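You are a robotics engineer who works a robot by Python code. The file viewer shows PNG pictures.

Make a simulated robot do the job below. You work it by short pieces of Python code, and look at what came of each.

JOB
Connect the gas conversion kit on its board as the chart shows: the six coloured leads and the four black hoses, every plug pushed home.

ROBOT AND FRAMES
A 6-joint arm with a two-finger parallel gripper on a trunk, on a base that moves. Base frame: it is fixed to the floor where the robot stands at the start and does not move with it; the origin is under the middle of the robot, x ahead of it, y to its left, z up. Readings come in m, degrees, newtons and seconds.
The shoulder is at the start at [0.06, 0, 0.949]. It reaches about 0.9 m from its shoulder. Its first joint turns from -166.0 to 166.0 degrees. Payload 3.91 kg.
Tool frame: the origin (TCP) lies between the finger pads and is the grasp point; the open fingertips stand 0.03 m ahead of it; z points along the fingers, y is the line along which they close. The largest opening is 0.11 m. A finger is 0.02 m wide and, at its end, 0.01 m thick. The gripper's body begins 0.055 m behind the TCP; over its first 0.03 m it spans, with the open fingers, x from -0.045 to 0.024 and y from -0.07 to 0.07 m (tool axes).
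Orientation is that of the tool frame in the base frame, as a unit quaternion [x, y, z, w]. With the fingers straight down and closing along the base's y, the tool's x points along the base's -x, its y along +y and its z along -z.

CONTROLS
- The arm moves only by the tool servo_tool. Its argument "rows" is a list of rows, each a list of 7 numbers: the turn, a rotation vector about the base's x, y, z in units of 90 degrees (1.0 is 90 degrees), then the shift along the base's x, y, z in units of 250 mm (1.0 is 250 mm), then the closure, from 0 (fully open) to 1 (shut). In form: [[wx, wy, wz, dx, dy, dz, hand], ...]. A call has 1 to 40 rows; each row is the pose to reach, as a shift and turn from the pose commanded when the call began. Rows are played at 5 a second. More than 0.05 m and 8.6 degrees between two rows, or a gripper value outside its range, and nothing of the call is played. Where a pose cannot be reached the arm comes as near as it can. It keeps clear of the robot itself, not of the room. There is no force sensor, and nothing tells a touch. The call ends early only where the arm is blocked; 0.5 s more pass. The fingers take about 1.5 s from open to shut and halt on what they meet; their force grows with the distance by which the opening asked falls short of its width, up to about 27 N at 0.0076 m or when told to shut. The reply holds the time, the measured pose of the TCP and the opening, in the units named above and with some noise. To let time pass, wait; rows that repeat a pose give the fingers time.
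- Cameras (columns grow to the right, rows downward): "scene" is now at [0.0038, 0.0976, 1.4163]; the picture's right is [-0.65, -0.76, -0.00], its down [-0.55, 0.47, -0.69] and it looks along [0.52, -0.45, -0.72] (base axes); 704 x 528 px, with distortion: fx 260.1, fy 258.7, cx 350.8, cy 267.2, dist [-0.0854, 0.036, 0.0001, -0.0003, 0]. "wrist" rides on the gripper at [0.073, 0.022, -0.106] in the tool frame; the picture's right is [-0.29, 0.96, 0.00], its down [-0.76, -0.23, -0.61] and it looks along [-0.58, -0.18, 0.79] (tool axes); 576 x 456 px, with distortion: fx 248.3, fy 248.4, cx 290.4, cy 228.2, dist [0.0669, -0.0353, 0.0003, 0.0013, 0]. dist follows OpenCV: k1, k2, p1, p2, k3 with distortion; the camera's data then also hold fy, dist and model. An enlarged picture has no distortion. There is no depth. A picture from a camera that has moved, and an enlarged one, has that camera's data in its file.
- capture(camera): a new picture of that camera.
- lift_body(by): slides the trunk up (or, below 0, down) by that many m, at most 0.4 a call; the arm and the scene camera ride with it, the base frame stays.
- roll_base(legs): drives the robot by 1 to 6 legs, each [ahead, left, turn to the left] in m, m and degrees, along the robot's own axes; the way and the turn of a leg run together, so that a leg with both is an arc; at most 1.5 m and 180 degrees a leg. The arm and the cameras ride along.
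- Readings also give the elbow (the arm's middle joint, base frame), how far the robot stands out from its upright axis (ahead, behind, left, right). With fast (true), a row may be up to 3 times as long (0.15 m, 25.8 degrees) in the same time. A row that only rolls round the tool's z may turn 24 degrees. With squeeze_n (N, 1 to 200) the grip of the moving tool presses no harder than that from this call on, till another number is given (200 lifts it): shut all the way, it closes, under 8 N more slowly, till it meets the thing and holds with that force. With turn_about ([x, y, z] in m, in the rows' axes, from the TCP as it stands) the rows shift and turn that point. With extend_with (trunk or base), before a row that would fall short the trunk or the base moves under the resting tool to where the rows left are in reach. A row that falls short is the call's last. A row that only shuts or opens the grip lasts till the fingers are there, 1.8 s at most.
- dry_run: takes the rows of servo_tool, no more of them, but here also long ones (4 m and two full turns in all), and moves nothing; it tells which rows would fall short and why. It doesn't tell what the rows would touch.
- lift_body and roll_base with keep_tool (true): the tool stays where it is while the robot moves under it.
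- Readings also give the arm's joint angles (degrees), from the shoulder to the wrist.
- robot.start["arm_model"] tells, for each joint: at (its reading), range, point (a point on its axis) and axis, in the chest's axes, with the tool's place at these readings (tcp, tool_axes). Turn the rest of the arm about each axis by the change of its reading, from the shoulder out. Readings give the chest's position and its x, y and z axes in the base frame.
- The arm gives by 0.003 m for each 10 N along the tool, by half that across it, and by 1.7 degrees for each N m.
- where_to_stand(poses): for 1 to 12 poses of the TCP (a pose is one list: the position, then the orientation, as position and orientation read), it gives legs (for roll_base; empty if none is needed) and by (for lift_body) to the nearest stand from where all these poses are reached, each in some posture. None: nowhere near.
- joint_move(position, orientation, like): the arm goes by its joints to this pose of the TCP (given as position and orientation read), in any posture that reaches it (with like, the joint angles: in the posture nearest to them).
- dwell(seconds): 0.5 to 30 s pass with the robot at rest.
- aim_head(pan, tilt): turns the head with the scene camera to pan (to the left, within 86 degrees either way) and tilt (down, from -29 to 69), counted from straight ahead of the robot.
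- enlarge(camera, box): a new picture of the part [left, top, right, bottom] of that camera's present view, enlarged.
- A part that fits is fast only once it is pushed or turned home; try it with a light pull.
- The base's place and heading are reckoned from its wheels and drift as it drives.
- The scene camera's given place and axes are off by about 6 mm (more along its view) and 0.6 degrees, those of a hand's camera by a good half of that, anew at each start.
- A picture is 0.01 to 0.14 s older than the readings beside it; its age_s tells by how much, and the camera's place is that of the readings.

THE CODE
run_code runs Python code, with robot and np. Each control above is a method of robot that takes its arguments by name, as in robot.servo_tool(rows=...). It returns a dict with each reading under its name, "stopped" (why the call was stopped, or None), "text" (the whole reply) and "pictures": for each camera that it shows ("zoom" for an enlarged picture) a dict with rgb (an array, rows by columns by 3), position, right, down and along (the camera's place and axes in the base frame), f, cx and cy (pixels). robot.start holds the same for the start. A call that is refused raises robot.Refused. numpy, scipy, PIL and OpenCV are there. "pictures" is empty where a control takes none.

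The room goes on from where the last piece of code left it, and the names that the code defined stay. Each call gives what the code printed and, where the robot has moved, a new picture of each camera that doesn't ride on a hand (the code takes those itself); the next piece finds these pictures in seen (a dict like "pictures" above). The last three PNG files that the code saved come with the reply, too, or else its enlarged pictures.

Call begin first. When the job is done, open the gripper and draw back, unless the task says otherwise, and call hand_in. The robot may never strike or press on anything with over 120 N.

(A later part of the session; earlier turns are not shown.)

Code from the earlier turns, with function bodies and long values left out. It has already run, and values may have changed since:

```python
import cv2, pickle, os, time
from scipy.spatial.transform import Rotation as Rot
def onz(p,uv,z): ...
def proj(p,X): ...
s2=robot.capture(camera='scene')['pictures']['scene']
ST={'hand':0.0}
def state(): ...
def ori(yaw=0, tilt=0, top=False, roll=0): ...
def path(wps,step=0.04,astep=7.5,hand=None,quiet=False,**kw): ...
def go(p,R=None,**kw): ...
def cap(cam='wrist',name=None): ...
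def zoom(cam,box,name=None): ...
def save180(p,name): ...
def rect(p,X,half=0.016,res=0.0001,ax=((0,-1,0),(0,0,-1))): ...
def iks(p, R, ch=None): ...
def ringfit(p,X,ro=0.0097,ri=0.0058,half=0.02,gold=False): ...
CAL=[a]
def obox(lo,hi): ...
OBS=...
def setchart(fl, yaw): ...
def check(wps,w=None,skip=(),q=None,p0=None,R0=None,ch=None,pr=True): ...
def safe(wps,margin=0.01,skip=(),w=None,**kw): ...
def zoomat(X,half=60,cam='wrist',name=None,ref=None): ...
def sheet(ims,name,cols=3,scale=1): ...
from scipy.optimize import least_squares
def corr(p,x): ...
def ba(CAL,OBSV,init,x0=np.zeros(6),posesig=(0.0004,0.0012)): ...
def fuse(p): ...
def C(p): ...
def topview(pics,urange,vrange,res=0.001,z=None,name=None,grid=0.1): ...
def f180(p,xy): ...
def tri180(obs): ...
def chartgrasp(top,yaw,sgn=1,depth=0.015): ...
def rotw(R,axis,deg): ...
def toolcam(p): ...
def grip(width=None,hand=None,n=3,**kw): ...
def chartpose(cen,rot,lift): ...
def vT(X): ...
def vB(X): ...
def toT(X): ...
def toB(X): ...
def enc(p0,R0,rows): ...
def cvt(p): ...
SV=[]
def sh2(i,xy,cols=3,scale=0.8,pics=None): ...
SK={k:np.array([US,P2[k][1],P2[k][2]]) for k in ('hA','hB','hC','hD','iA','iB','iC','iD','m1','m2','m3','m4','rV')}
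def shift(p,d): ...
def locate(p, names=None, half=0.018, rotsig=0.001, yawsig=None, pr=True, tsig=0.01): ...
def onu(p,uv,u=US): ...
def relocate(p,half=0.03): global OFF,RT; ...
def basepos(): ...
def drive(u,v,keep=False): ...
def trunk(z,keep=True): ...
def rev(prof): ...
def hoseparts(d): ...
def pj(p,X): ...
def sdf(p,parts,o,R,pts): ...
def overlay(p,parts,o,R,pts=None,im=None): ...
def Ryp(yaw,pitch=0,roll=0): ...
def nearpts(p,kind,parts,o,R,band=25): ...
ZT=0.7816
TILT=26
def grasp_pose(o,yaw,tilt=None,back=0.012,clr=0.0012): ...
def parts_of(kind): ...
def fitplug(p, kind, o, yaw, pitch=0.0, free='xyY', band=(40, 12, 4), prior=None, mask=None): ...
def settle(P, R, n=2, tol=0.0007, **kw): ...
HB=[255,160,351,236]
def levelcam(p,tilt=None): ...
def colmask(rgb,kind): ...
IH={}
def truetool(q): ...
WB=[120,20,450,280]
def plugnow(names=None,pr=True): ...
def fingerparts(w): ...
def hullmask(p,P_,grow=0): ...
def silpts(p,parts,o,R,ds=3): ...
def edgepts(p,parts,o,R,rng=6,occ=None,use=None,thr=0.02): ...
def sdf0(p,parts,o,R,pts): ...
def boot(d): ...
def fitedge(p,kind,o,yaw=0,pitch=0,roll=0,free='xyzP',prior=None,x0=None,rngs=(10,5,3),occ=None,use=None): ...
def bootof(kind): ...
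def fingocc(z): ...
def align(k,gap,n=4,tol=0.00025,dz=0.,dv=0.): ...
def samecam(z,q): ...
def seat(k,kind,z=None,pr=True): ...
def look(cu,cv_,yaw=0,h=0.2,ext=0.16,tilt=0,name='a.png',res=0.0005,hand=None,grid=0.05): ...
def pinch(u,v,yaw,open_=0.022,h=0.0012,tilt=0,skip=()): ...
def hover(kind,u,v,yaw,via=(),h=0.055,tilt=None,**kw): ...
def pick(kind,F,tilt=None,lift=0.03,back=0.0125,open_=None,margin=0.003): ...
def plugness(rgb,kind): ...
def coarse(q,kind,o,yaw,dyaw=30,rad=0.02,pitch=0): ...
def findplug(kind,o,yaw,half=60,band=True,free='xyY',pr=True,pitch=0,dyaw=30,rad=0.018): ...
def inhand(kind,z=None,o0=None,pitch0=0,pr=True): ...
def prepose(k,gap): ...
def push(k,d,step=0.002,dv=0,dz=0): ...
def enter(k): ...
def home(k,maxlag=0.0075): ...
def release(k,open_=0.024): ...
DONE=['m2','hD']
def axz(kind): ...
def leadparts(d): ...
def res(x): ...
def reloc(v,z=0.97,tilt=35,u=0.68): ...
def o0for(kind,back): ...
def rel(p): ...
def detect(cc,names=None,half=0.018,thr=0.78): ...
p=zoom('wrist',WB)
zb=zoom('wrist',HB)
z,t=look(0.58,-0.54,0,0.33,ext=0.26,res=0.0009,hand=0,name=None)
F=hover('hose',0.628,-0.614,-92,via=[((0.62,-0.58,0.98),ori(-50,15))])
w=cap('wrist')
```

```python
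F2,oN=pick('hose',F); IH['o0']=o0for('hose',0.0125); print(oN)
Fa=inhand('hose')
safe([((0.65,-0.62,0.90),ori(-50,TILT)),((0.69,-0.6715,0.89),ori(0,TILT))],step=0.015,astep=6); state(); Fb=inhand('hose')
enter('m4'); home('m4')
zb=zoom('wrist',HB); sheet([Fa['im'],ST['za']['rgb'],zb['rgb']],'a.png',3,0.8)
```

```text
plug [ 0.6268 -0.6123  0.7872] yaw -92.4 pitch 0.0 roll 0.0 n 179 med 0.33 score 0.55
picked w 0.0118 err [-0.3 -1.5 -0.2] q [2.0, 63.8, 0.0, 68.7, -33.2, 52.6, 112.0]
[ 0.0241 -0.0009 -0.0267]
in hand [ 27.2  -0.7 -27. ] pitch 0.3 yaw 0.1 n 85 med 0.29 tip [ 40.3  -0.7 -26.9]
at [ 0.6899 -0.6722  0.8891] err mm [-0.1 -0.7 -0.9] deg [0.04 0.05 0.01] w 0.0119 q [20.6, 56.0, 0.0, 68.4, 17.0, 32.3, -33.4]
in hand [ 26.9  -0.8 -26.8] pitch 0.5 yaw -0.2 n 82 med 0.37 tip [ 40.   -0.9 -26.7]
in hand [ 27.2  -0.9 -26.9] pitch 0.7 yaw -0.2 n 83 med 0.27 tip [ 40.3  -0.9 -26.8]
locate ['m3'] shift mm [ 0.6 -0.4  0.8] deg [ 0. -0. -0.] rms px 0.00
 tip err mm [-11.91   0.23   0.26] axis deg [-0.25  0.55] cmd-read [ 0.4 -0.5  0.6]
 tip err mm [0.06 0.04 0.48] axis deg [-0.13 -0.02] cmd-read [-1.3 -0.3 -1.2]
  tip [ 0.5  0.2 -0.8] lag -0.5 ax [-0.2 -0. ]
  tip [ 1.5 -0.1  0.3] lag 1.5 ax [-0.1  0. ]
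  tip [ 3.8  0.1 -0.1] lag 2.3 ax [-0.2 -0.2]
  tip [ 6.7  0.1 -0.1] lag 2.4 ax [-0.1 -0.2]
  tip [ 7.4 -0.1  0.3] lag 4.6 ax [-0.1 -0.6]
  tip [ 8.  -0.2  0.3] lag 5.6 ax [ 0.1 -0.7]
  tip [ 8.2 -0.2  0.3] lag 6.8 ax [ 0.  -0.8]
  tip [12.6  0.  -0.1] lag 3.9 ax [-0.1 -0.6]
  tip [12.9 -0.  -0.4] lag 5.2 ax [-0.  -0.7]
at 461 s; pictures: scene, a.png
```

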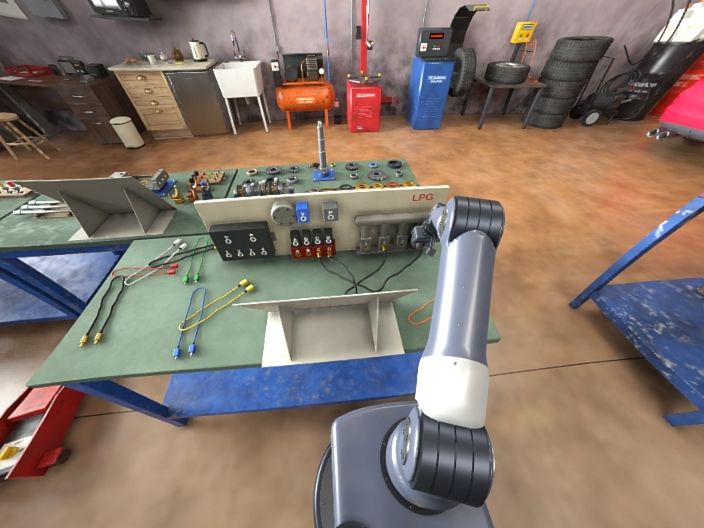

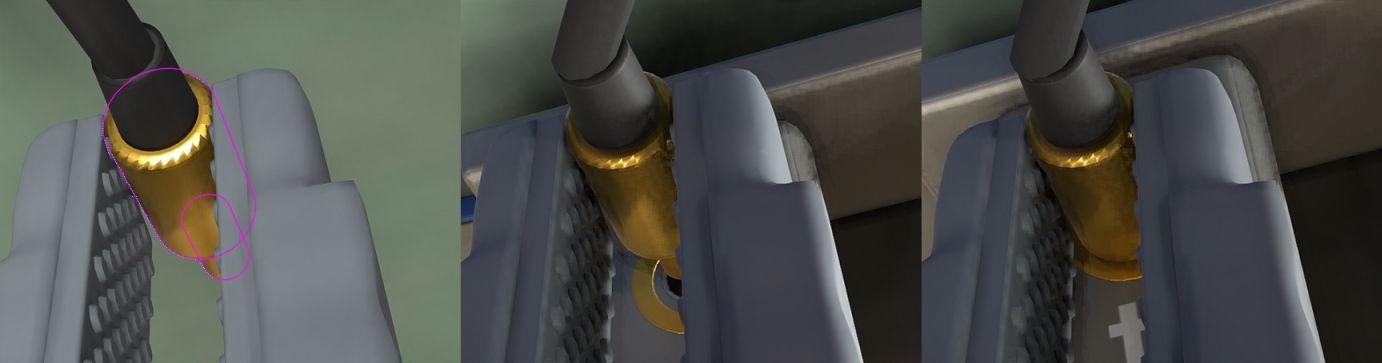

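```python
_done=DONE; DONE=[]
LBL={}; LOC=[]
for c in SV+CAL:
    o=locate(c,pr=False); 
    if o is not None: LOC.append(o[0])
DONE=_done
def lblpos(k): return SK[k]+[0,0,0.0195]
def gray(im): return cv2.GaussianBlur(im.astype(np.float32)[...,1],(0,0),1.0)
cand={}
for k in SK:
    cs=[]
    for q in LOC:
        X=lblpos(k); d=X-q['position']
        if d@q['along']<0.05: continue
        uv=proj(q,X+np.array([[0,a,b] for a in(-.008,.008) for b in(-.008,.008)]))
        if uv.min()<2 or uv[:,0].max()>573 or uv[:,1].max()>451: continue
        oc=fingocc(dict(q,w=0.11)); 
        if oc[uv[:,1].astype(int),uv[:,0].astype(int)].any() or oc[tuple(proj(q,X).astype(int)[::-1])]: continue
        cs.append((q['f']/np.linalg.norm(d)*d[0]/np.linalg.norm(d),rect(q,X,0.0082,0.0001)[0]))
    cs.sort(key=lambda t:-t[0]); cand[k]=len(cs)
    if cs: LBL[k]=cs[0][1]
print(cand)
sheet([LBL[k] for k in LBL],'b.png',10,0.6)
def lblfit(p,k,half=0.006):
    im,G=rect(p,lblpos(k),0.0082+half,0.0001); Cc=cv2.matchTemplate(gray(im),gray(LBL[k]),cv2.TM_CCOEFF_NORMED)
    j,i=np.unravel_index(Cc.argmax(),Cc.shape); return G[j+82,i+82],float(Cc.max())
LM=dict(SK); LM.update({'L'+k:lblpos(k) for k in LBL})
def detect(cc,names=None,half=0.018,thr=0.78):
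    out=[]; H,W=cc['rgb'].shape[:2]
    for k,X in LM.items():
        if (X-cc['position'])@cc['along']<0.05: continue
        uv=proj(cc,X)
        if not(8<uv[0]<W-8 and 8<uv[1]<H-8): continue
        if k[0]=='L':
            Y,sc=lblfit(cc,k[1:],half-0.0115)
            if sc>0.88: out.append((k,proj(cc,Y),sc,Y))
        else:
            if (names is not None and k not in names) or k in DONE: continue
            Y,sc,im=ringfit(cc,X,gold=k[0] in 'hm',half=half)
            if sc>thr: out.append((k,proj(cc,Y),sc,Y))
    return out
def locate(p,names=None,half=0.018,rotsig=0.001,yawsig=None,pr=True,tsig=0.002):
    cc=C(p); det=detect(cc,names,half)
    if not det: return None
    def mk(x):
        q=dict(cc); q['position']=cc['position']+x[:3]; Rr=Rot.from_rotvec(x[3:]).as_matrix()
        for k in('right','down','along'): q[k]=Rr@cc[k]
        return q
    sig=np.array([rotsig,rotsig,yawsig or rotsig]); ts=0.01 if yawsig else tsig
    def res(x):
        q=mk(x); return np.r_[np.concatenate([(proj(q,LM[k])-uv)/(0.7 if k[0]=='L' else 0.4) for k,uv,sc,Y in det]),x[3:]/sig,x[:3]/ts]
    s=least_squares(res,np.zeros(6),x_scale=0.001,loss='soft_l1',f_scale=2)
    ST['nl']=len(det)
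    if pr: print('locate',[d[0] for d in det],'shift mm',np.round(s.x[:3]*1000,1),'deg',np.round(np.degrees(s.x[3:]),2),'rms %.2f'%(np.sqrt(np.mean(s.fun[:2*len(det)]**2))))
    return mk(s.x),s.x
tip,ax,P,R,q=plugnow([a for a in SK if a!='m4']); print((tip-SK['m4'])*1000)
F=release('m4'); DONE.append('m4'); print(ST['nl'])
w=cap('wrist'); sheet([F['im'],w['rgb']],'a.png',2)
```

```text
{'hA': 6, 'hB': 5, 'hC': 5, 'hD': 6, 'iA': 5, 'iB': 6, 'iC': 5, 'iD': 4, 'm1': 3, 'm2': 3, 'm3': 3, 'm4': 3, 'rV': 1, 'sP': 1, 'c1': 7, 'c2': 8, 'c3': 7, 'c4': 8, 'cV': 7, 'cP': 8}
locate ['m3', 'Lm3'] shift mm [ 0.4 -0.3  0.8] deg [ 0. -0. -0.] rms 0.21
[12.7123 -0.1337 -0.2557]
  tip [12.7 -0.1 -0.2] lag -0.8 ax [0. 0.]
seat m4 offset mm [-0.22  0.28  0.  ] n 119 med 1.09 roll 0.0
3
at 467 s; pictures: scene, b.png, a.png
```

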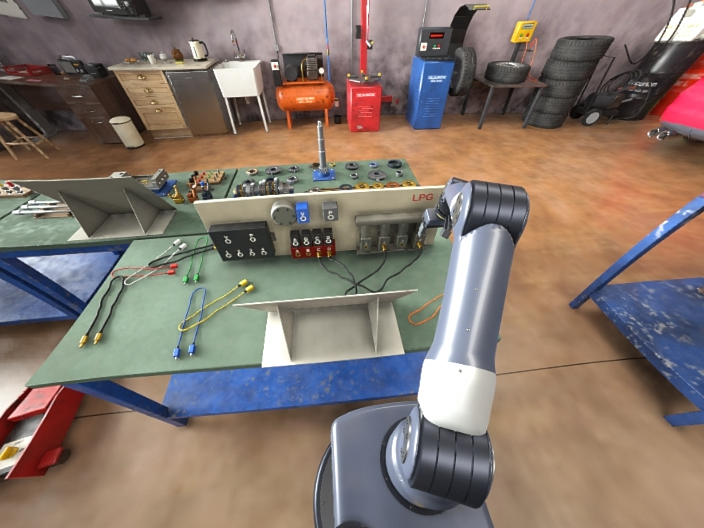

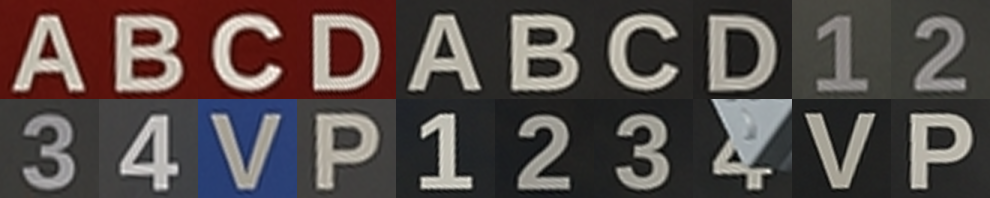

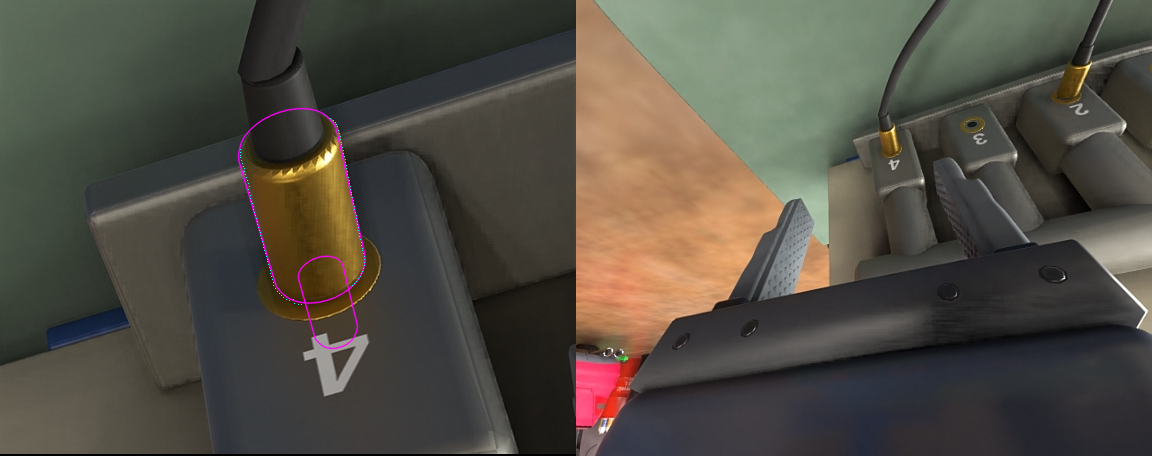

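```python
LBL['c4']=rect(locate(CAL[0],pr=False)[0],lblpos('c4'),0.0082,0.0001)[0]
safe([((0.62,-0.50,1.14),ori(0,10))],quiet=True)
drive(0.03,0.2)
p=reloc(0.03)
safe([((0.58,0.35,1.02),ori(60,10))],quiet=True)
z,t=look(0.50,0.44,150,0.2,ext=0.13,res=0.0005,name=None)
z2_,t2=look(0.66,0.36,20,0.3,tilt=10,ext=0.3,res=0.001,name=None)
sheet([t,t2],'a.png',2)
```

```text
base [ 0.0371  0.1983 -0.4184] None tool [0.6228 0.1737 1.138 ]
locate ['c1', 'c2', 'c3', 'c4', 'cV', 'cP', 'Lc1', 'Lc2', 'Lc3', 'Lc4', 'LcV', 'LcP'] shift mm [ 0.4 -0.1 -1. ] deg [ 0.01 -0.   -0.21] rms 0.19
base [ 0.0381  0.2    -0.6314]
at [0.4985 0.441  0.9837] err mm [-1.5  1.   2.1] deg [0.13 0.22 0.05] w 0.1099 q [-31.2, 35.6, 0.0, 82.7, 0.2, 61.7, -119.4]
at [0.6601 0.3598 1.082 ] err mm [ 0.1 -0.2  0.4] deg [-0.16 -0.04 -0.24] w 0.1099 q [-16.0, 41.7, 0.0, 54.6, 0.6, 73.7, -4.3]
at 487 s; pictures: scene, a.png
```

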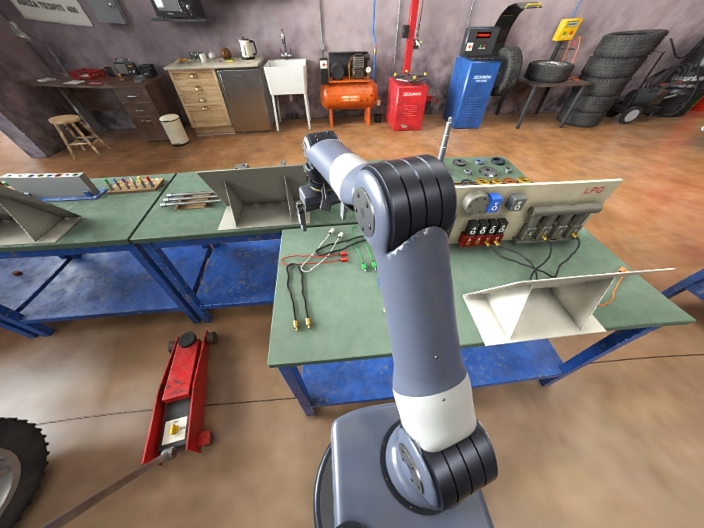

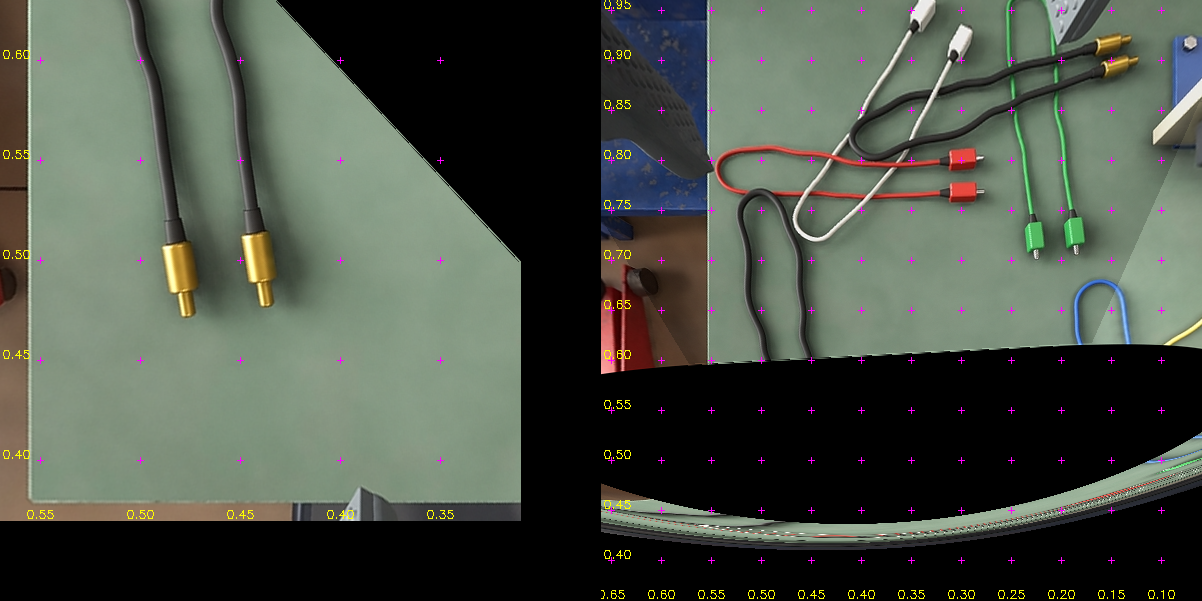

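```python
OBS['table']=obox((0.375,-0.835,0.74),(0.98,0.556,ZT))
F=hover('hose',0.490,0.438,186,via=[((0.56,0.42,1.0),ori(100,10))])
F2,oN=pick('hose',F); IH['o0']=o0for('hose',0.0125); print(oN)
Fa=inhand('hose')
safe([((0.53,0.40,1.0),ori(175,TILT)),((0.54,0.36,1.12),ori(130,TILT))],step=0.02,astep=6); s_a=cap('scene')
trunk(1.13)
safe([((0.58,0.34,1.27),ori(70,TILT)),((0.62,0.32,1.36),ori(0,TILT))],step=0.02,astep=6); robot.dwell(seconds=1.5); state(); s_b=cap('scene')
Fb=inhand('hose')
sheet([Fa['im'],s_a['rgb'][100:,150:560],s_b['rgb'][100:,150:560]],'a.png',3,0.8)
```

```text
plug [0.4899 0.4376 0.7872] yaw 189.2 pitch 0.0 roll 0.0 n 158 med 0.12 score 0.65
plug [0.4901 0.4374 0.7872] yaw 189.3 pitch 0.0 roll 0.0 n 182 med 0.13 score 0.56
picked w 0.0125 err [-0.1 -0.4  1.2] q [-27.2, 67.1, 0.0, 60.9, 7.8, 77.3, -165.8]
[ 0.0255 -0.0009 -0.0281]
in hand [ 26.3  -0.7 -27.2] pitch -0.4 yaw 0.4 n 91 med 0.29 tip [ 39.4  -0.6 -27.3]
at [0.5403 0.3609 1.121 ] err mm [0.3 0.9 1. ] deg [ 0.1   0.26 -0.01] w 0.0125 q [-10.7, 34.4, 0.0, 62.8, 22.6, 96.1, -120.0]
chest z 1.1272 None [0.5383 0.3602 1.1209]
at [0.6213 0.3194 1.3609] err mm [ 1.3 -0.6  0.9] deg [ 0.09 -0.42 -0.1 ] w 0.0125 q [-15.7, 23.9, 0.0, 48.6, -6.7, 81.9, 14.8]
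in hand [ 26.4  -0.6 -27.5] pitch -0.5 yaw 0.8 n 91 med 0.34 tip [ 39.5  -0.4 -27.6]
at 514 s; pictures: scene, a.png
```

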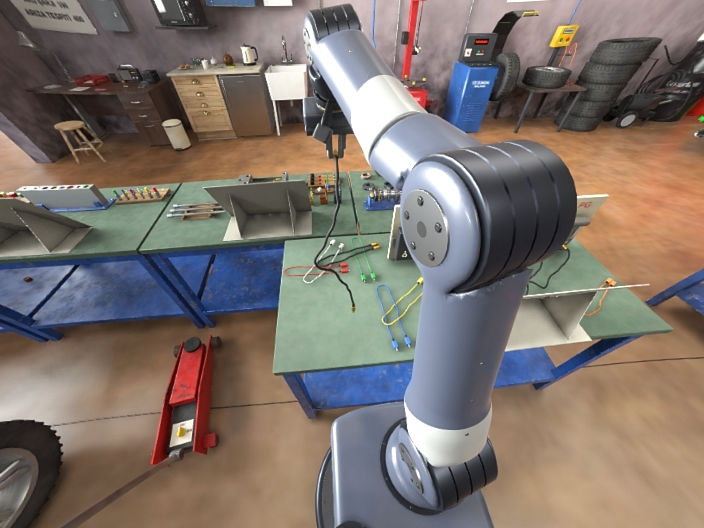

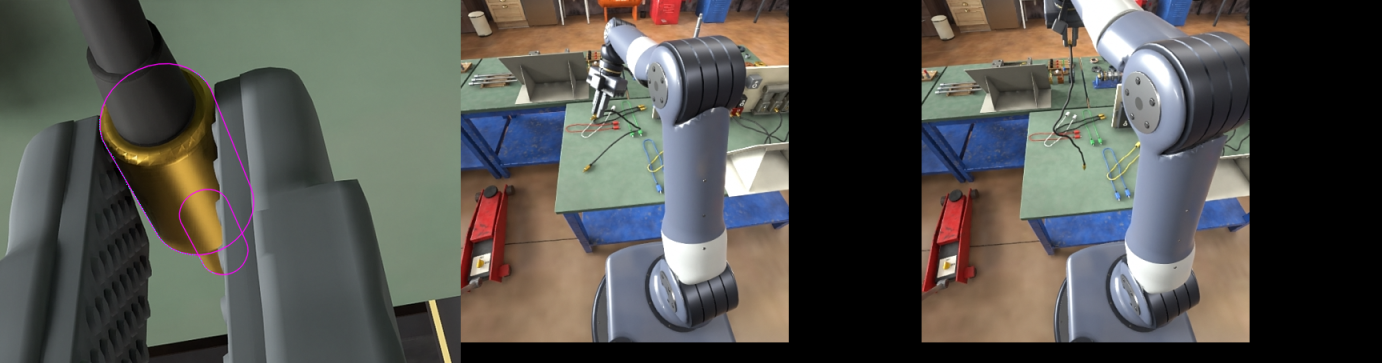

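```python
go((0.69,0.29,1.37),step=0.015)
drive(0.04,-0.46)
robot.aim_head(pan=-5,tilt=48)
safe([((0.70,-0.61,1.34),ori(0,TILT))],step=0.012); robot.dwell(seconds=2); state()
z=zoom('scene',[270,190,470,340]); t,_=topview([z],(0.4,0.85),(-0.85,-0.15),0.0012)
sheet([z['rgb'],t],'a.png',2)
```

```text
at [0.6903 0.2902 1.3691] err mm [ 0.3  0.2 -0.9] deg [ 0.24 -0.39  0.28] w 0.0125 q [-10.5, 36.9, 0.0, 27.7, -4.2, 89.3, 9.0]
base [ 0.0377 -0.4507 -1.0314] None tool [ 0.6926 -0.3695  1.3686]
at [ 0.6983 -0.6102  1.3405] err mm [-1.7 -0.2  0.5] deg [-0.25  0.23 -0.16] w 0.0125 q [15.8, 40.3, 0.0, 27.2, 6.9, 87.5, -15.3]
at 530 s; pictures: scene, a.png
```

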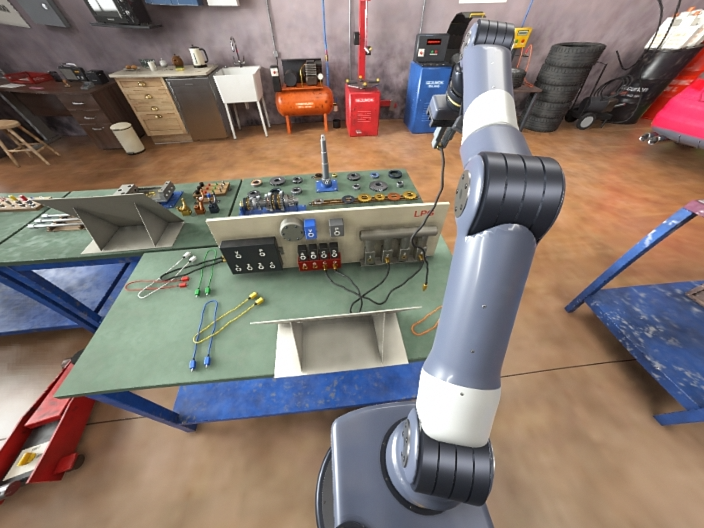

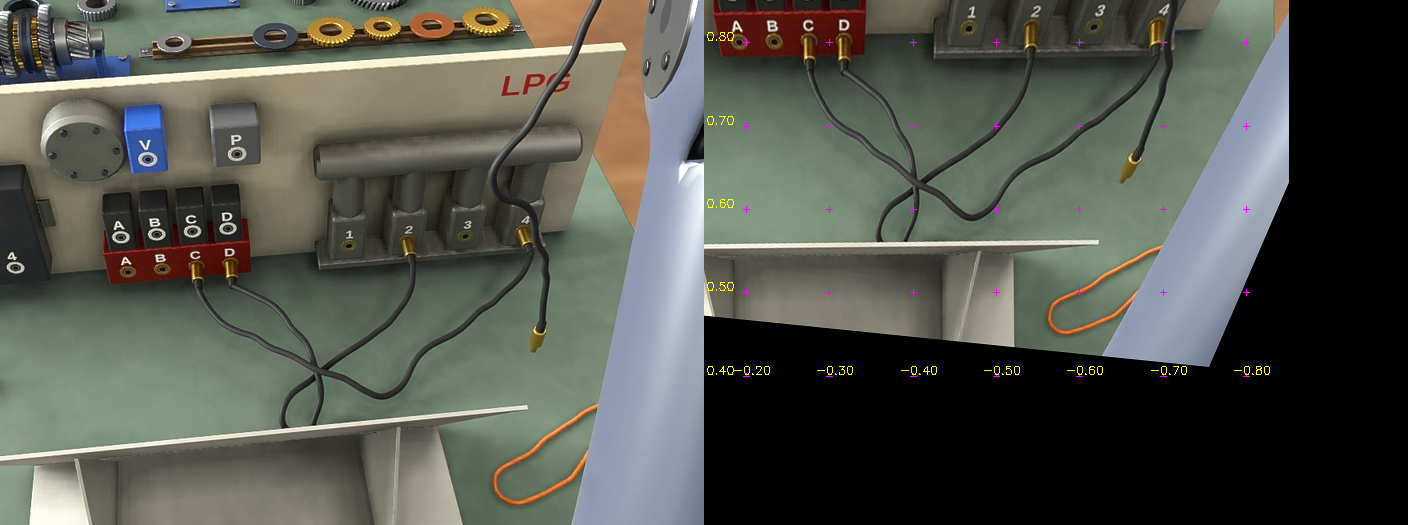

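```python
safe([((0.705,-0.615,1.285),ori(0,TILT)),((0.705,-0.575,1.22),ori(0,TILT))],step=0.012,quiet=True)
safe([((0.70,-0.43,1.09),ori(0,TILT)),((0.70,-0.26,0.95),ori(0,TILT))],step=0.015); state()
p=zoom('wrist',WB); relocate(p,half=0.024)
trunk(1.06)
safe([((0.70,-0.2415,0.90),ori(0,TILT))],step=0.015,quiet=True)
enter('hB'); home('hB')
zb=zoom('wrist',HB); sheet([p['rgb'],ST['za']['rgb'],zb['rgb']],'a.png',3,0.8)
```

```text
at [ 0.7014 -0.2599  0.9503] err mm [1.4 0.1 0.3] deg [-0.24  0.34 -0.27] w 0.0125 q [-21.6, 57.0, 0.0, 67.3, -17.2, 32.6, 33.6]
locate ['hA', 'hB', 'iA', 'iD', 'LhA', 'LhB', 'LhD', 'LiA', 'LiD'] shift mm [-0.3  2.6  0.2] deg [-0.01  0.    0.05] rms 0.17
chest z 1.0608 None [ 0.701  -0.257   0.9502]
in hand [ 26.5  -0.7 -27.1] pitch -0.3 yaw 0.3 n 87 med 0.21 tip [ 39.6  -0.6 -27.2]
locate ['hA', 'LhA', 'LhD'] shift mm [ 1.1  0.8 -0.3] deg [ 0.02 -0.   -0.  ] rms 0.40
 tip err mm [-13.16  -0.52   0.18] axis deg [ 0.55 -0.12] cmd-read [ 1.4  0.5 -1. ]
 tip err mm [-0.97  0.06 -0.11] axis deg [ 0.03 -0.22] cmd-read [ 3.1 -0.3 -0.6]
  tip [-0.2  0.7  0.1] lag -0.8 ax [-0.  -0.2]
  tip [ 2.9 -0.  -0.1] lag -0.8 ax [-0.1  0. ]
  tip [ 4.4 -0.1 -0.1] lag 0.7 ax [ 0.  -0.3]
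  tip [ 7.1  0.  -0. ] lag 1.0 ax [-0.  -0.1]
  tip [ 8.3 -0.  -0.1] lag 2.8 ax [-0.  -0.4]
  tip [ 9.4 -0.  -0.1] lag 4.6 ax [ 0.1 -0.6]
  tip [13.2  0.  -0.2] lag 2.3 ax [-0.  -0.4]
  tip [13.5  0.  -0.2] lag 3.5 ax [-0.1 -0.7]
  tip [13.5 -0.  -0.3] lag 5.1 ax [ 0.  -0.8]
at 557 s; pictures: scene, a.png
```

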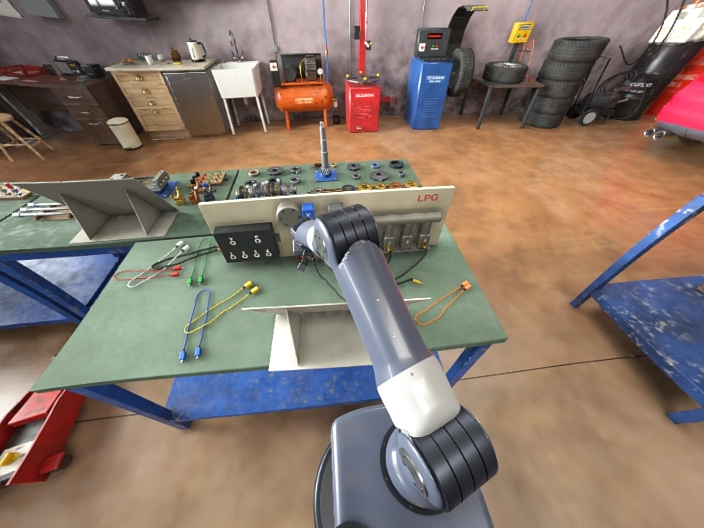

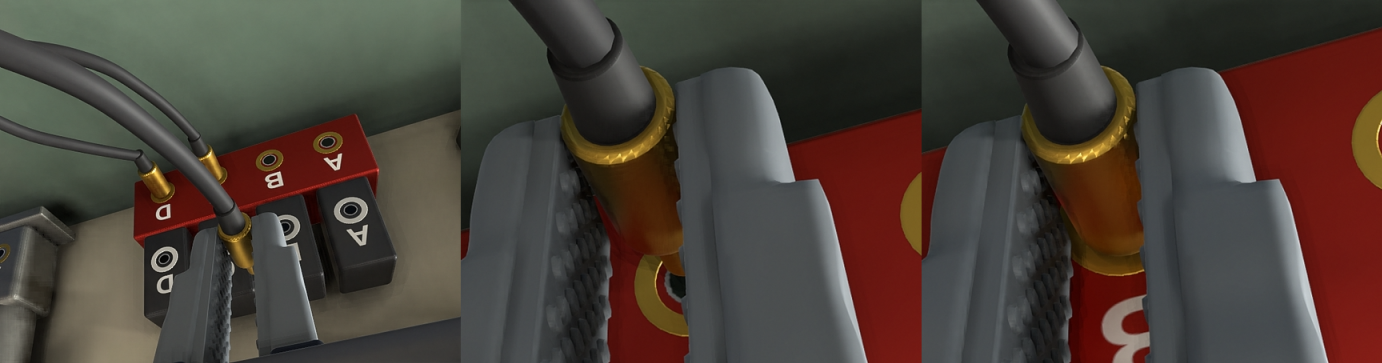

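```python
F=release('hB'); DONE.append('hB')
safe([((0.66,-0.42,1.02),ori(0,10))],quiet=True)
z,t=look(0.58,-0.54,0,0.33,ext=0.26,res=0.0009,hand=0,name=None)
sheet([F['im'],t],'a.png',2)
```

```text
tip [13.5 -0.  -0.2] lag -1.0 ax [ 0.  -0.2]
seat hB offset mm [ 0.06 -0.11  0.  ] n 117 med 0.43 roll 0.0
at [ 0.5773 -0.5395  1.1121] err mm [-2.7  0.5  0.5] deg [ 0.17 -0.32  0.13] w 0.1099 q [9.6, 30.3, 0.0, 67.0, 0.3, 82.3, -10.7]
at 567 s; pictures: scene, a.png
```

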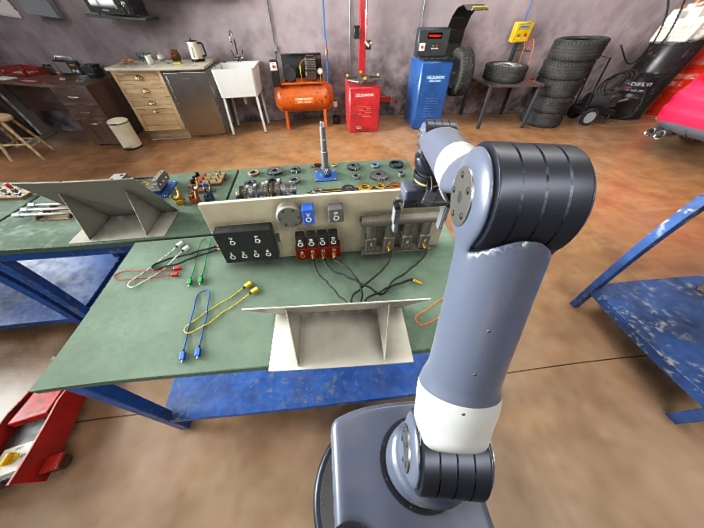

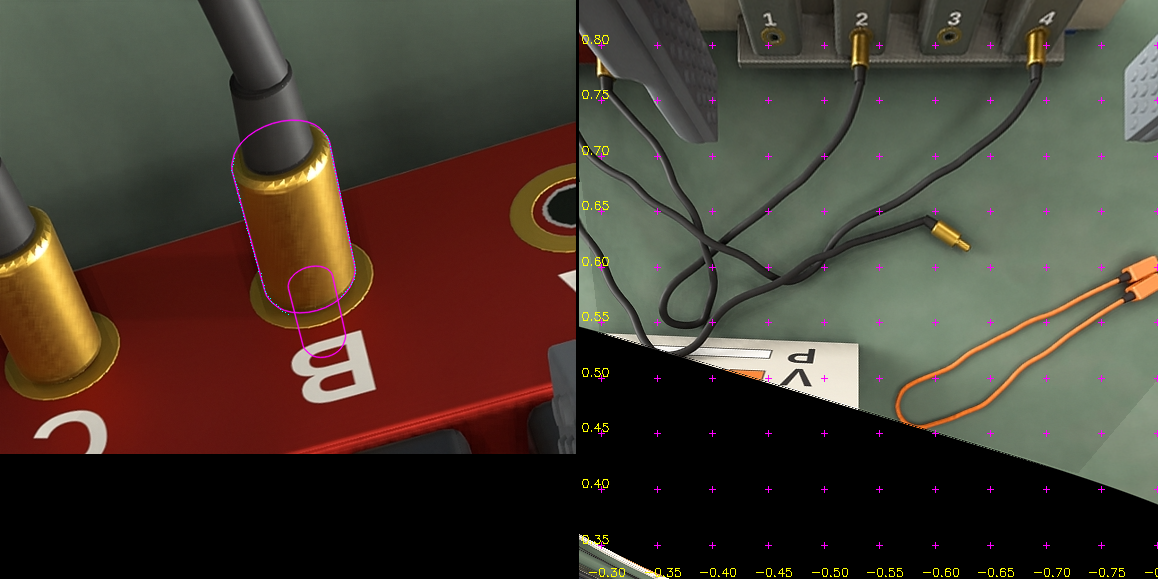

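```python
def chartview(v=-0.31):
    safe([((0.50,v,1.2),ori(0,-5))],quiet=True,hand=0.0,w=0.11); state()
    return cap('wrist')
safe([((0.56,-0.45,1.16),ori(0,0))],quiet=True)
w=chartview(); save180(w,'w.png'); 
t,_=topview([w],(0.3,0.8),(-0.65,0.05),0.001,z=ZT+0.002,name='a.png',grid=0.05)
```

```text
at 570 s; pictures: scene, w.png, a.png
```

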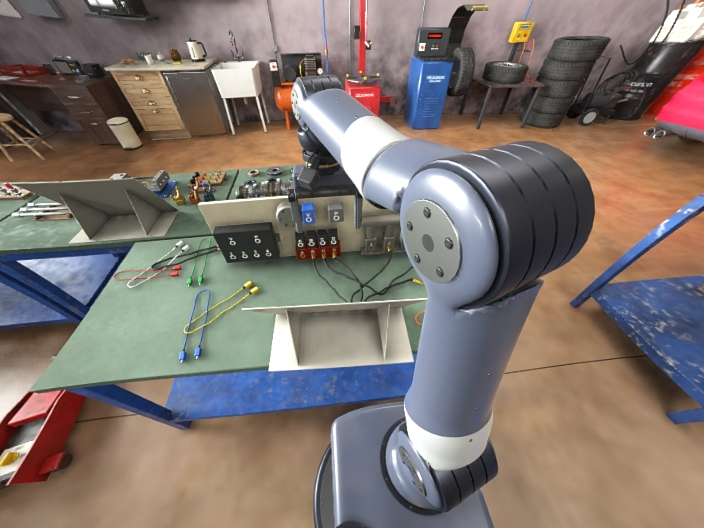

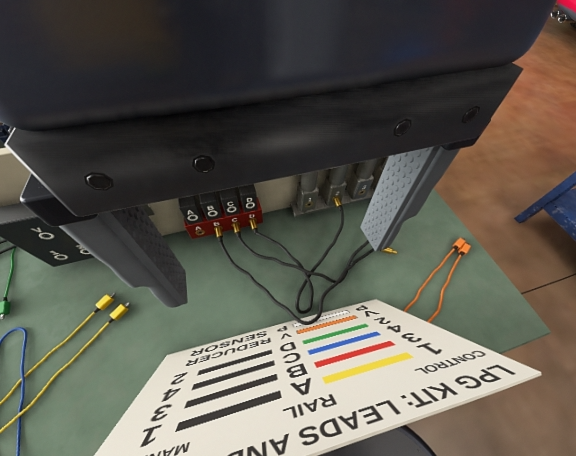

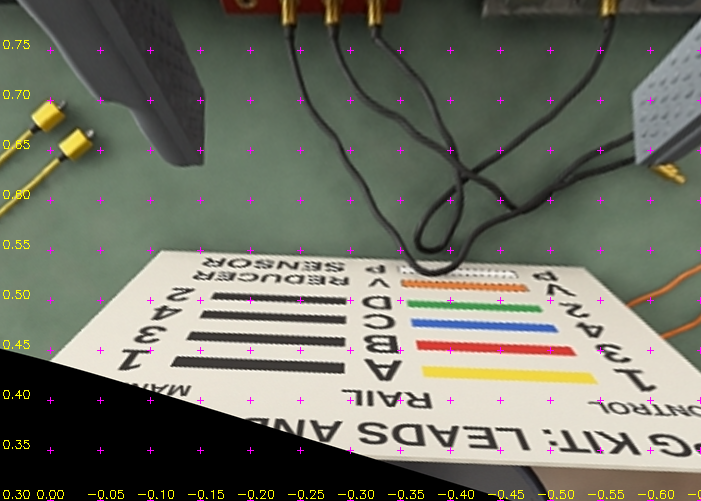

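```python
setchart((0.532,-0.532),177.7)
F=hover('hose',0.623,-0.619,-120,via=[((0.60,-0.45,1.16),ori(0,0)),((0.63,-0.58,1.0),ori(-60,15))])
F2,oN=pick('hose',F); IH['o0']=o0for('hose',0.0125); print(oN)
Fa=inhand('hose')
safe([((0.645,-0.61,0.91),ori(-100,TILT)),((0.67,-0.61,0.92),ori(-45,TILT)),((0.70,-0.6015,0.90),ori(0,TILT))],step=0.015,astep=6); state(); Fb=inhand('hose')
w=cap('wrist')
enter('m3'); home('m3')
zb=zoom('wrist',HB); sheet([Fa['im'],w['rgb'],ST['za']['rgb'],zb['rgb']],'a.png',4,0.6)
```

```text
sim ok maxerr 0.0000 min [-20.  22.   0.  56. -25.  58.   0.] max [  8.  64.   0.  72.   2.  99. 124.] end [  6.  64.   0.  57. -25.  72. 124.] maxstep 5.0
  clear mm [('cam-man', 8), ('body-man', 34), ('fing-man', 49), ('fing-table', 56)]
Traceback (most recent call last):
  File "code80", line 3, in <module>
    F=hover('hose',0.623,-0.619,-120,via=[((0.60,-0.45,1.16),ori(0,0)),((0.63,-0.58,1.0),ori(-60,15))])
  File "code54", line 13, in hover
    safe(list(via)+[(Pg+[0,0,h],Rg)],hand=1-0.06/0.11,w=max(ST['w'],0.06),quiet=True)
    ~~~~^^^^^^^^^^^^^^^^^^^^^^^^^^^^^^^^^^^^^^^^^^^^^^^^^^^^^^^^^^^^^^^^^^^^^^^^^^^^^
  File "code16", line 52, in safe
    check(wps,w,skip); raise RuntimeError('unsafe path')
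                       ^^^^^^^^^^^^^^^^^^^^^^^^^^^^^^^^^
RuntimeError: unsafe path
at 570 s; pictures: none, as the robot has not moved
```

```python
OBS['man']=obox((0.772,-0.72,0.80),(0.82,-0.42,0.98))
def done(k):
    if k not in DONE: DONE.append(k)
    OBS['plug'+k]=obox(SK[k]+[-0.038,-0.007,-0.007],SK[k]+[0,0.007,0.007])
for k in DONE: done(k)
def safe(wps,margin=0.01,skip=(),w=None,**kw):
    ok,c,Q=check(wps,w,list(skip)+[('fing','plug')],pr=False)
    ok2,c2,_=check(wps,w,list(skip)+[(a,'') for a in ('body','cam','wrist','fore','elbow','upper')]+[('fing',b) for b in OBS if not b.startswith('plug')],pr=False)
    if not ok or c<margin or c2<min(margin,0.002):
        check(wps,w,skip); raise RuntimeError('unsafe path')
    return path(wps,**kw)
F=hover('hose',0.623,-0.619,-120,via=[((0.60,-0.45,1.16),ori(0,0)),((0.63,-0.58,1.0),ori(-60,15))])
F2,oN=pick('hose',F); IH['o0']=o0for('hose',0.0125); print(oN)
Fa=inhand('hose')
safe([((0.635,-0.61,0.91),ori(-100,TILT)),((0.67,-0.61,0.92),ori(-45,TILT)),((0.70,-0.6015,0.90),ori(0,TILT))],step=0.015,astep=6); state(); Fb=inhand('hose')
w=cap('wrist')
enter('m3'); home('m3')
zb=zoom('wrist',HB); sheet([Fa['im'],w['rgb'],ST['za']['rgb'],zb['rgb']],'a.png',4,0.6)
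```

```text
plug [ 0.6226 -0.6175  0.7872] yaw -124.4 pitch 0.0 roll 0.0 n 157 med 0.21 score 0.62
plug [ 0.6215 -0.6191  0.7872] yaw -124.3 pitch 0.0 roll 0.0 n 161 med 0.61 score 0.49
picked w 0.0122 err [-0.4 -0.3 -0.7] q [6.0, 70.2, 0.0, 54.0, -24.6, 70.0, 128.7]
[ 0.0251 -0.0009 -0.0262]
in hand [ 25.9  -0.8 -26.3] pitch 0.0 yaw 0.2 n 90 med 0.31 tip [ 39.   -0.7 -26.3]
at [ 0.6976 -0.6005  0.9017] err mm [-2.4  1.   1.7] deg [ 0.13 -0.41  0.31] w 0.0122 q [15.5, 53.3, 0.0, 71.8, 14.8, 30.3, -27.7]
in hand [ 25.3  -0.8 -25.9] pitch 0.3 yaw -0.1 n 94 med 0.39 tip [ 38.4  -0.9 -25.8]
in hand [ 25.3  -0.9 -26.2] pitch -0.1 yaw -0.1 n 89 med 0.43 tip [ 38.4  -0.9 -26.2]
locate ['Lm2', 'Lm4'] shift mm [ 0.8 -0.4 -0.1] deg [-0. -0. -0.] rms 0.05
 tip err mm [-13.33  -0.32   0.6 ] axis deg [0.05 0.31] cmd-read [ 2.  -0.2 -1.1]
 tip err mm [0.8  0.14 0.52] axis deg [0.09 0.36] cmd-read [-0.7  0.1 -1.3]
 tip err mm [-0.18 -0.23 -0.81] axis deg [ 0.11 -0.27] cmd-read [ 0.8 -0.6 -0.3]
 tip err mm [-0.18 -0.23 -0.85] axis deg [ 0.11 -0.27] cmd-read [ 1.  -0.4  0.6]
  tip [-0.2 -0.6  0.2] lag 0.0 ax [ 0.2 -0.3]
  tip [ 2.5 -0.2  0. ] lag 0.4 ax [ 0.1 -0.4]
  tip [ 4.4 -0.2 -0. ] lag 1.4 ax [ 0.1 -0.4]
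  tip [ 7.2 -0.2 -0. ] lag 1.7 ax [ 0.2 -0.6]
  tip [ 8.3 -0.2 -0.1] lag 3.5 ax [-0.1 -0.8]
  tip [ 9.1 -0.1 -0.1] lag 5.7 ax [-0.1 -1.1]
  tip [12.1 -0.1 -0.1] lag 4.2 ax [-0.1 -0.9]
  tip [13.2 -0.2 -0.1] lag 4.6 ax [ 0. -1.]
  tip [13.2 -0.2 -0.2] lag 6.1 ax [ 0. -1.]
at 605 s; pictures: scene, a.png
```

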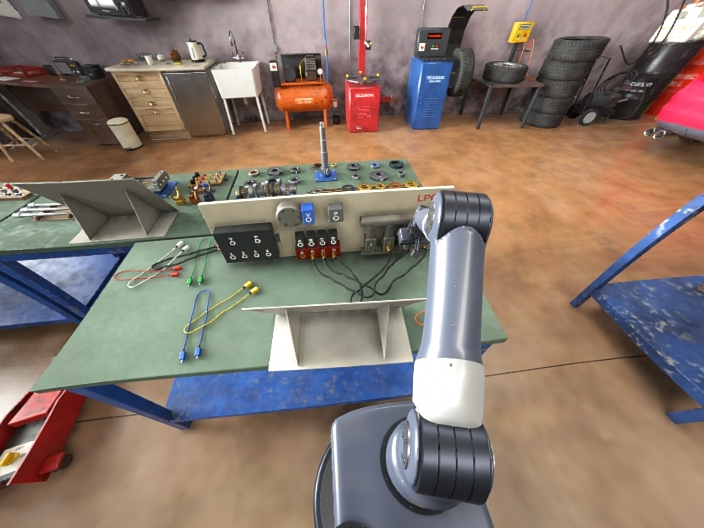

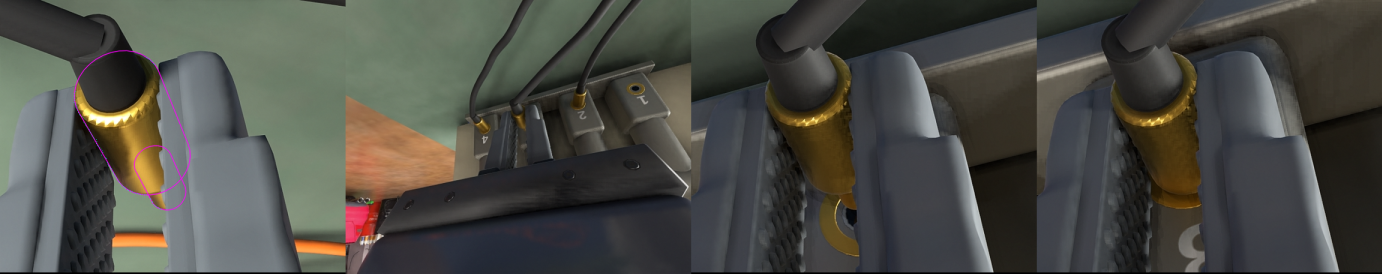

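```python
F=release('m3'); done('m3')
safe([((0.62,-0.50,1.14),ori(0,10))],quiet=True)
drive(0.05,0.28)
p=reloc(0.06)
safe([((0.70,0.25,1.05),ori(0,20))],quiet=True)
safe([((0.79,0.33,0.96),ori(0,20))],quiet=True); state()
za=zoomat((0.82,0.37,ZT),130); w=cap('wrist')
t,_=topview([za,w],(0.70,0.98),(0.1,0.56),0.0005,grid=0.05,z=ZT+0.005,name='a.png')
sheet([F['im'],za['rgb'][::-1,::-1]],'b.png',2)
```

```text
tip [13.2 -0.2 -0. ] lag -1.1 ax [ 0.  -0.1]
seat m3 offset mm [ 0.67 -0.08 -0.  ] n 114 med 0.41 roll 0.0
base [ 0.0442  0.2784 -1.1804] None tool [0.6279 0.2298 1.1403]
locate ['c1', 'c2', 'c3', 'c4', 'cV', 'Lc1', 'Lc2', 'Lc3', 'Lc4', 'LcV'] shift mm [ 3.8  2.5 -1.8] deg [ 0.    0.   -0.07] rms 0.16
base [ 0.0483  0.2814 -1.2488]
at 624 s; pictures: scene, a.png, b.png
```

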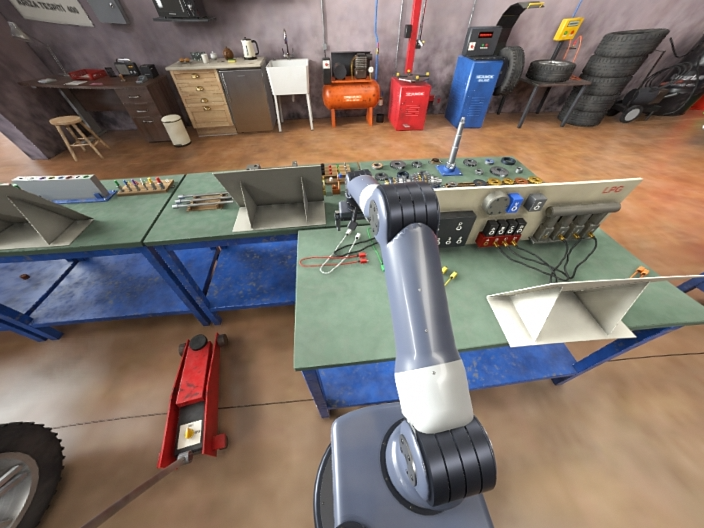

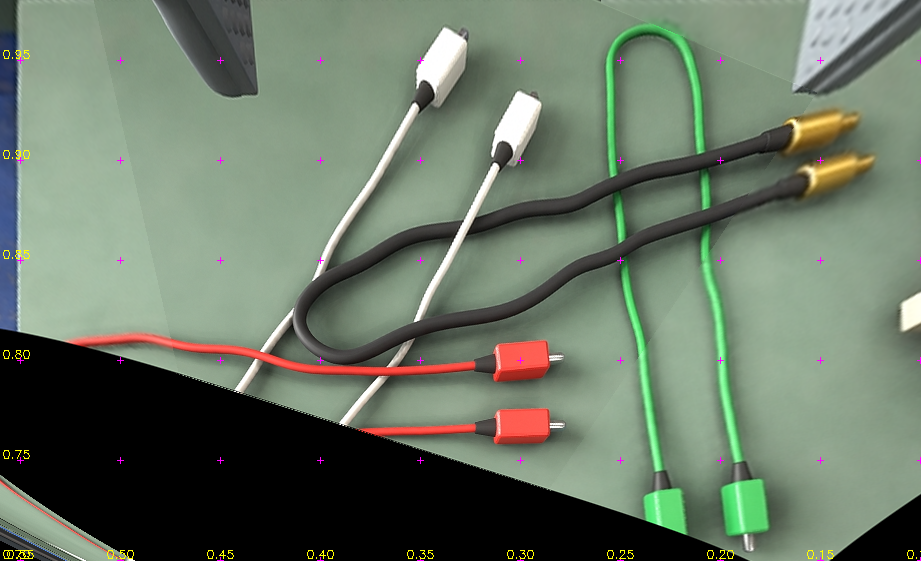

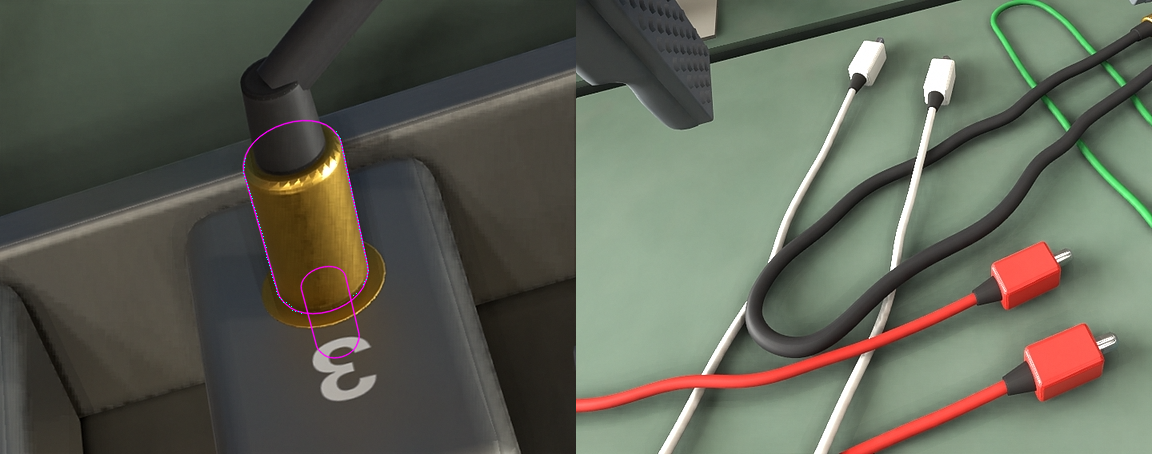

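```python
robot.aim_head(pan=0,tilt=66)
sa=cap('scene'); z=zoom('scene',[270,220,560,440],'a.png')
print(basepos(), ST['r']['stands out'], ST['r']['chest position'])
```

```text
[ 0.0483  0.2814 -1.2488] [0.762, 0.296, 0.296, 0.296] [0.1378, 0.2384, 1.0599]
at 625 s; pictures: scene, a.png
```

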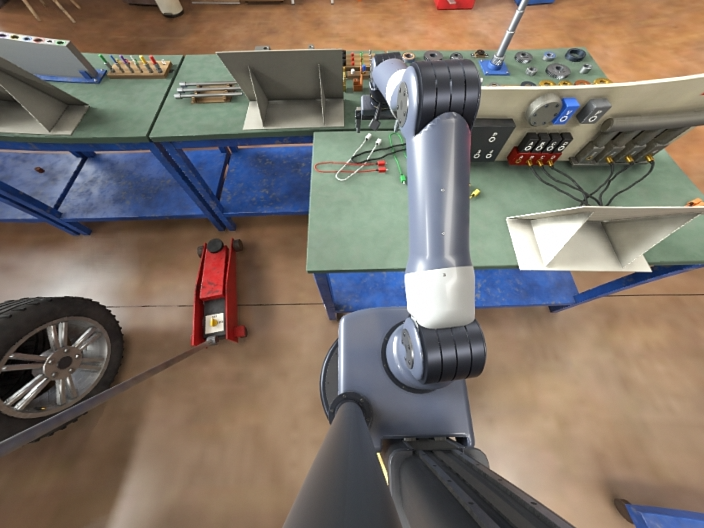

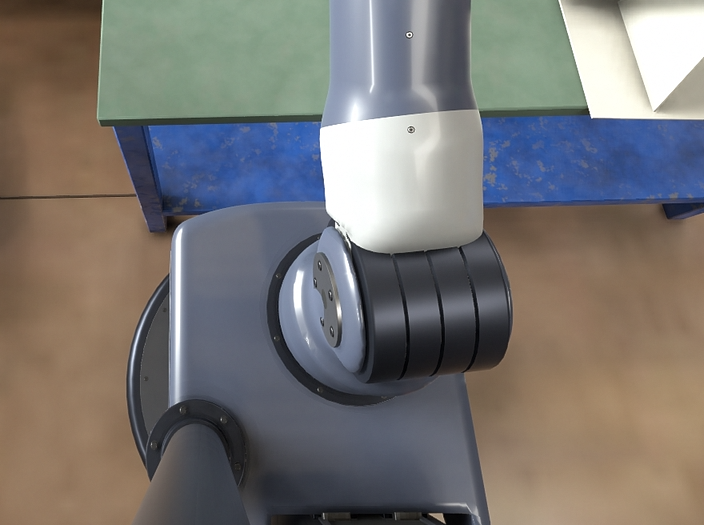

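```python
print('leg foot',onz(z,(149,232),0),onz(z,(166,231),0))
for h in (0.15,0.2,0.25,0.3): print(h,onz(z,(164,212),h),onz(z,(600,202),h))
_th=np.radians(-20.85); _R=np.array([[np.cos(_th),-np.sin(_th),0],[np.sin(_th),np.cos(_th),0],[0,0,1]])
def old(p):
    q=dict(p)
    for k in('position','right','down','along'): q[k]=np.array(p[k])@_R
    return q
for h in (0.15,0.2,0.25,0.3): print(h,onz(old(s2),(240,456),h),onz(old(s2),(400,400),h))
print('chest front',onz(z,(290,202),0.89))
```

```text
leg foot [0.389 0.554 0.   ] [0.3909 0.5103 0.    ]
0.15 [0.4023 0.5077 0.15  ] [ 0.4105 -0.5227  0.15  ]
0.2 [0.3895 0.505  0.2   ] [ 0.3974 -0.4873  0.2   ]
0.25 [0.3767 0.5023 0.25  ] [ 0.3843 -0.4519  0.25  ]
0.3 [0.3639 0.4996 0.3   ] [ 0.3712 -0.4166  0.3   ]
0.15 [0.424  0.5029 0.15  ] [ 0.4721 -0.2344  0.15  ]
0.2 [0.4084 0.4883 0.2   ] [ 0.4547 -0.2202  0.2   ]
0.25 [0.3928 0.4736 0.25  ] [ 0.4372 -0.2059  0.25  ]
0.3 [0.3772 0.459  0.3   ] [ 0.4197 -0.1917  0.3   ]
chest front [0.2215 0.3328 0.89  ]
at 625 s; pictures: none, as the robot has not moved
```

```python
robot.aim_head(pan=0,tilt=48)
safe([((0.72,0.42,0.93),ori(0,5))],quiet=True); state()
za=zoomat((0.785,0.41,ZT),100); save180(za,'b.png')
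safe([((0.55,0.17,0.95),ori(0,0))],quiet=True); state()
zb=zoomat((0.55,0.15,ZT),100)
sheet([za['rgb'][::-1,::-1],zb['rgb'][::-1,::-1]],'b.png',2,1.2)
```

```text
at 631 s; pictures: scene, b.png
```

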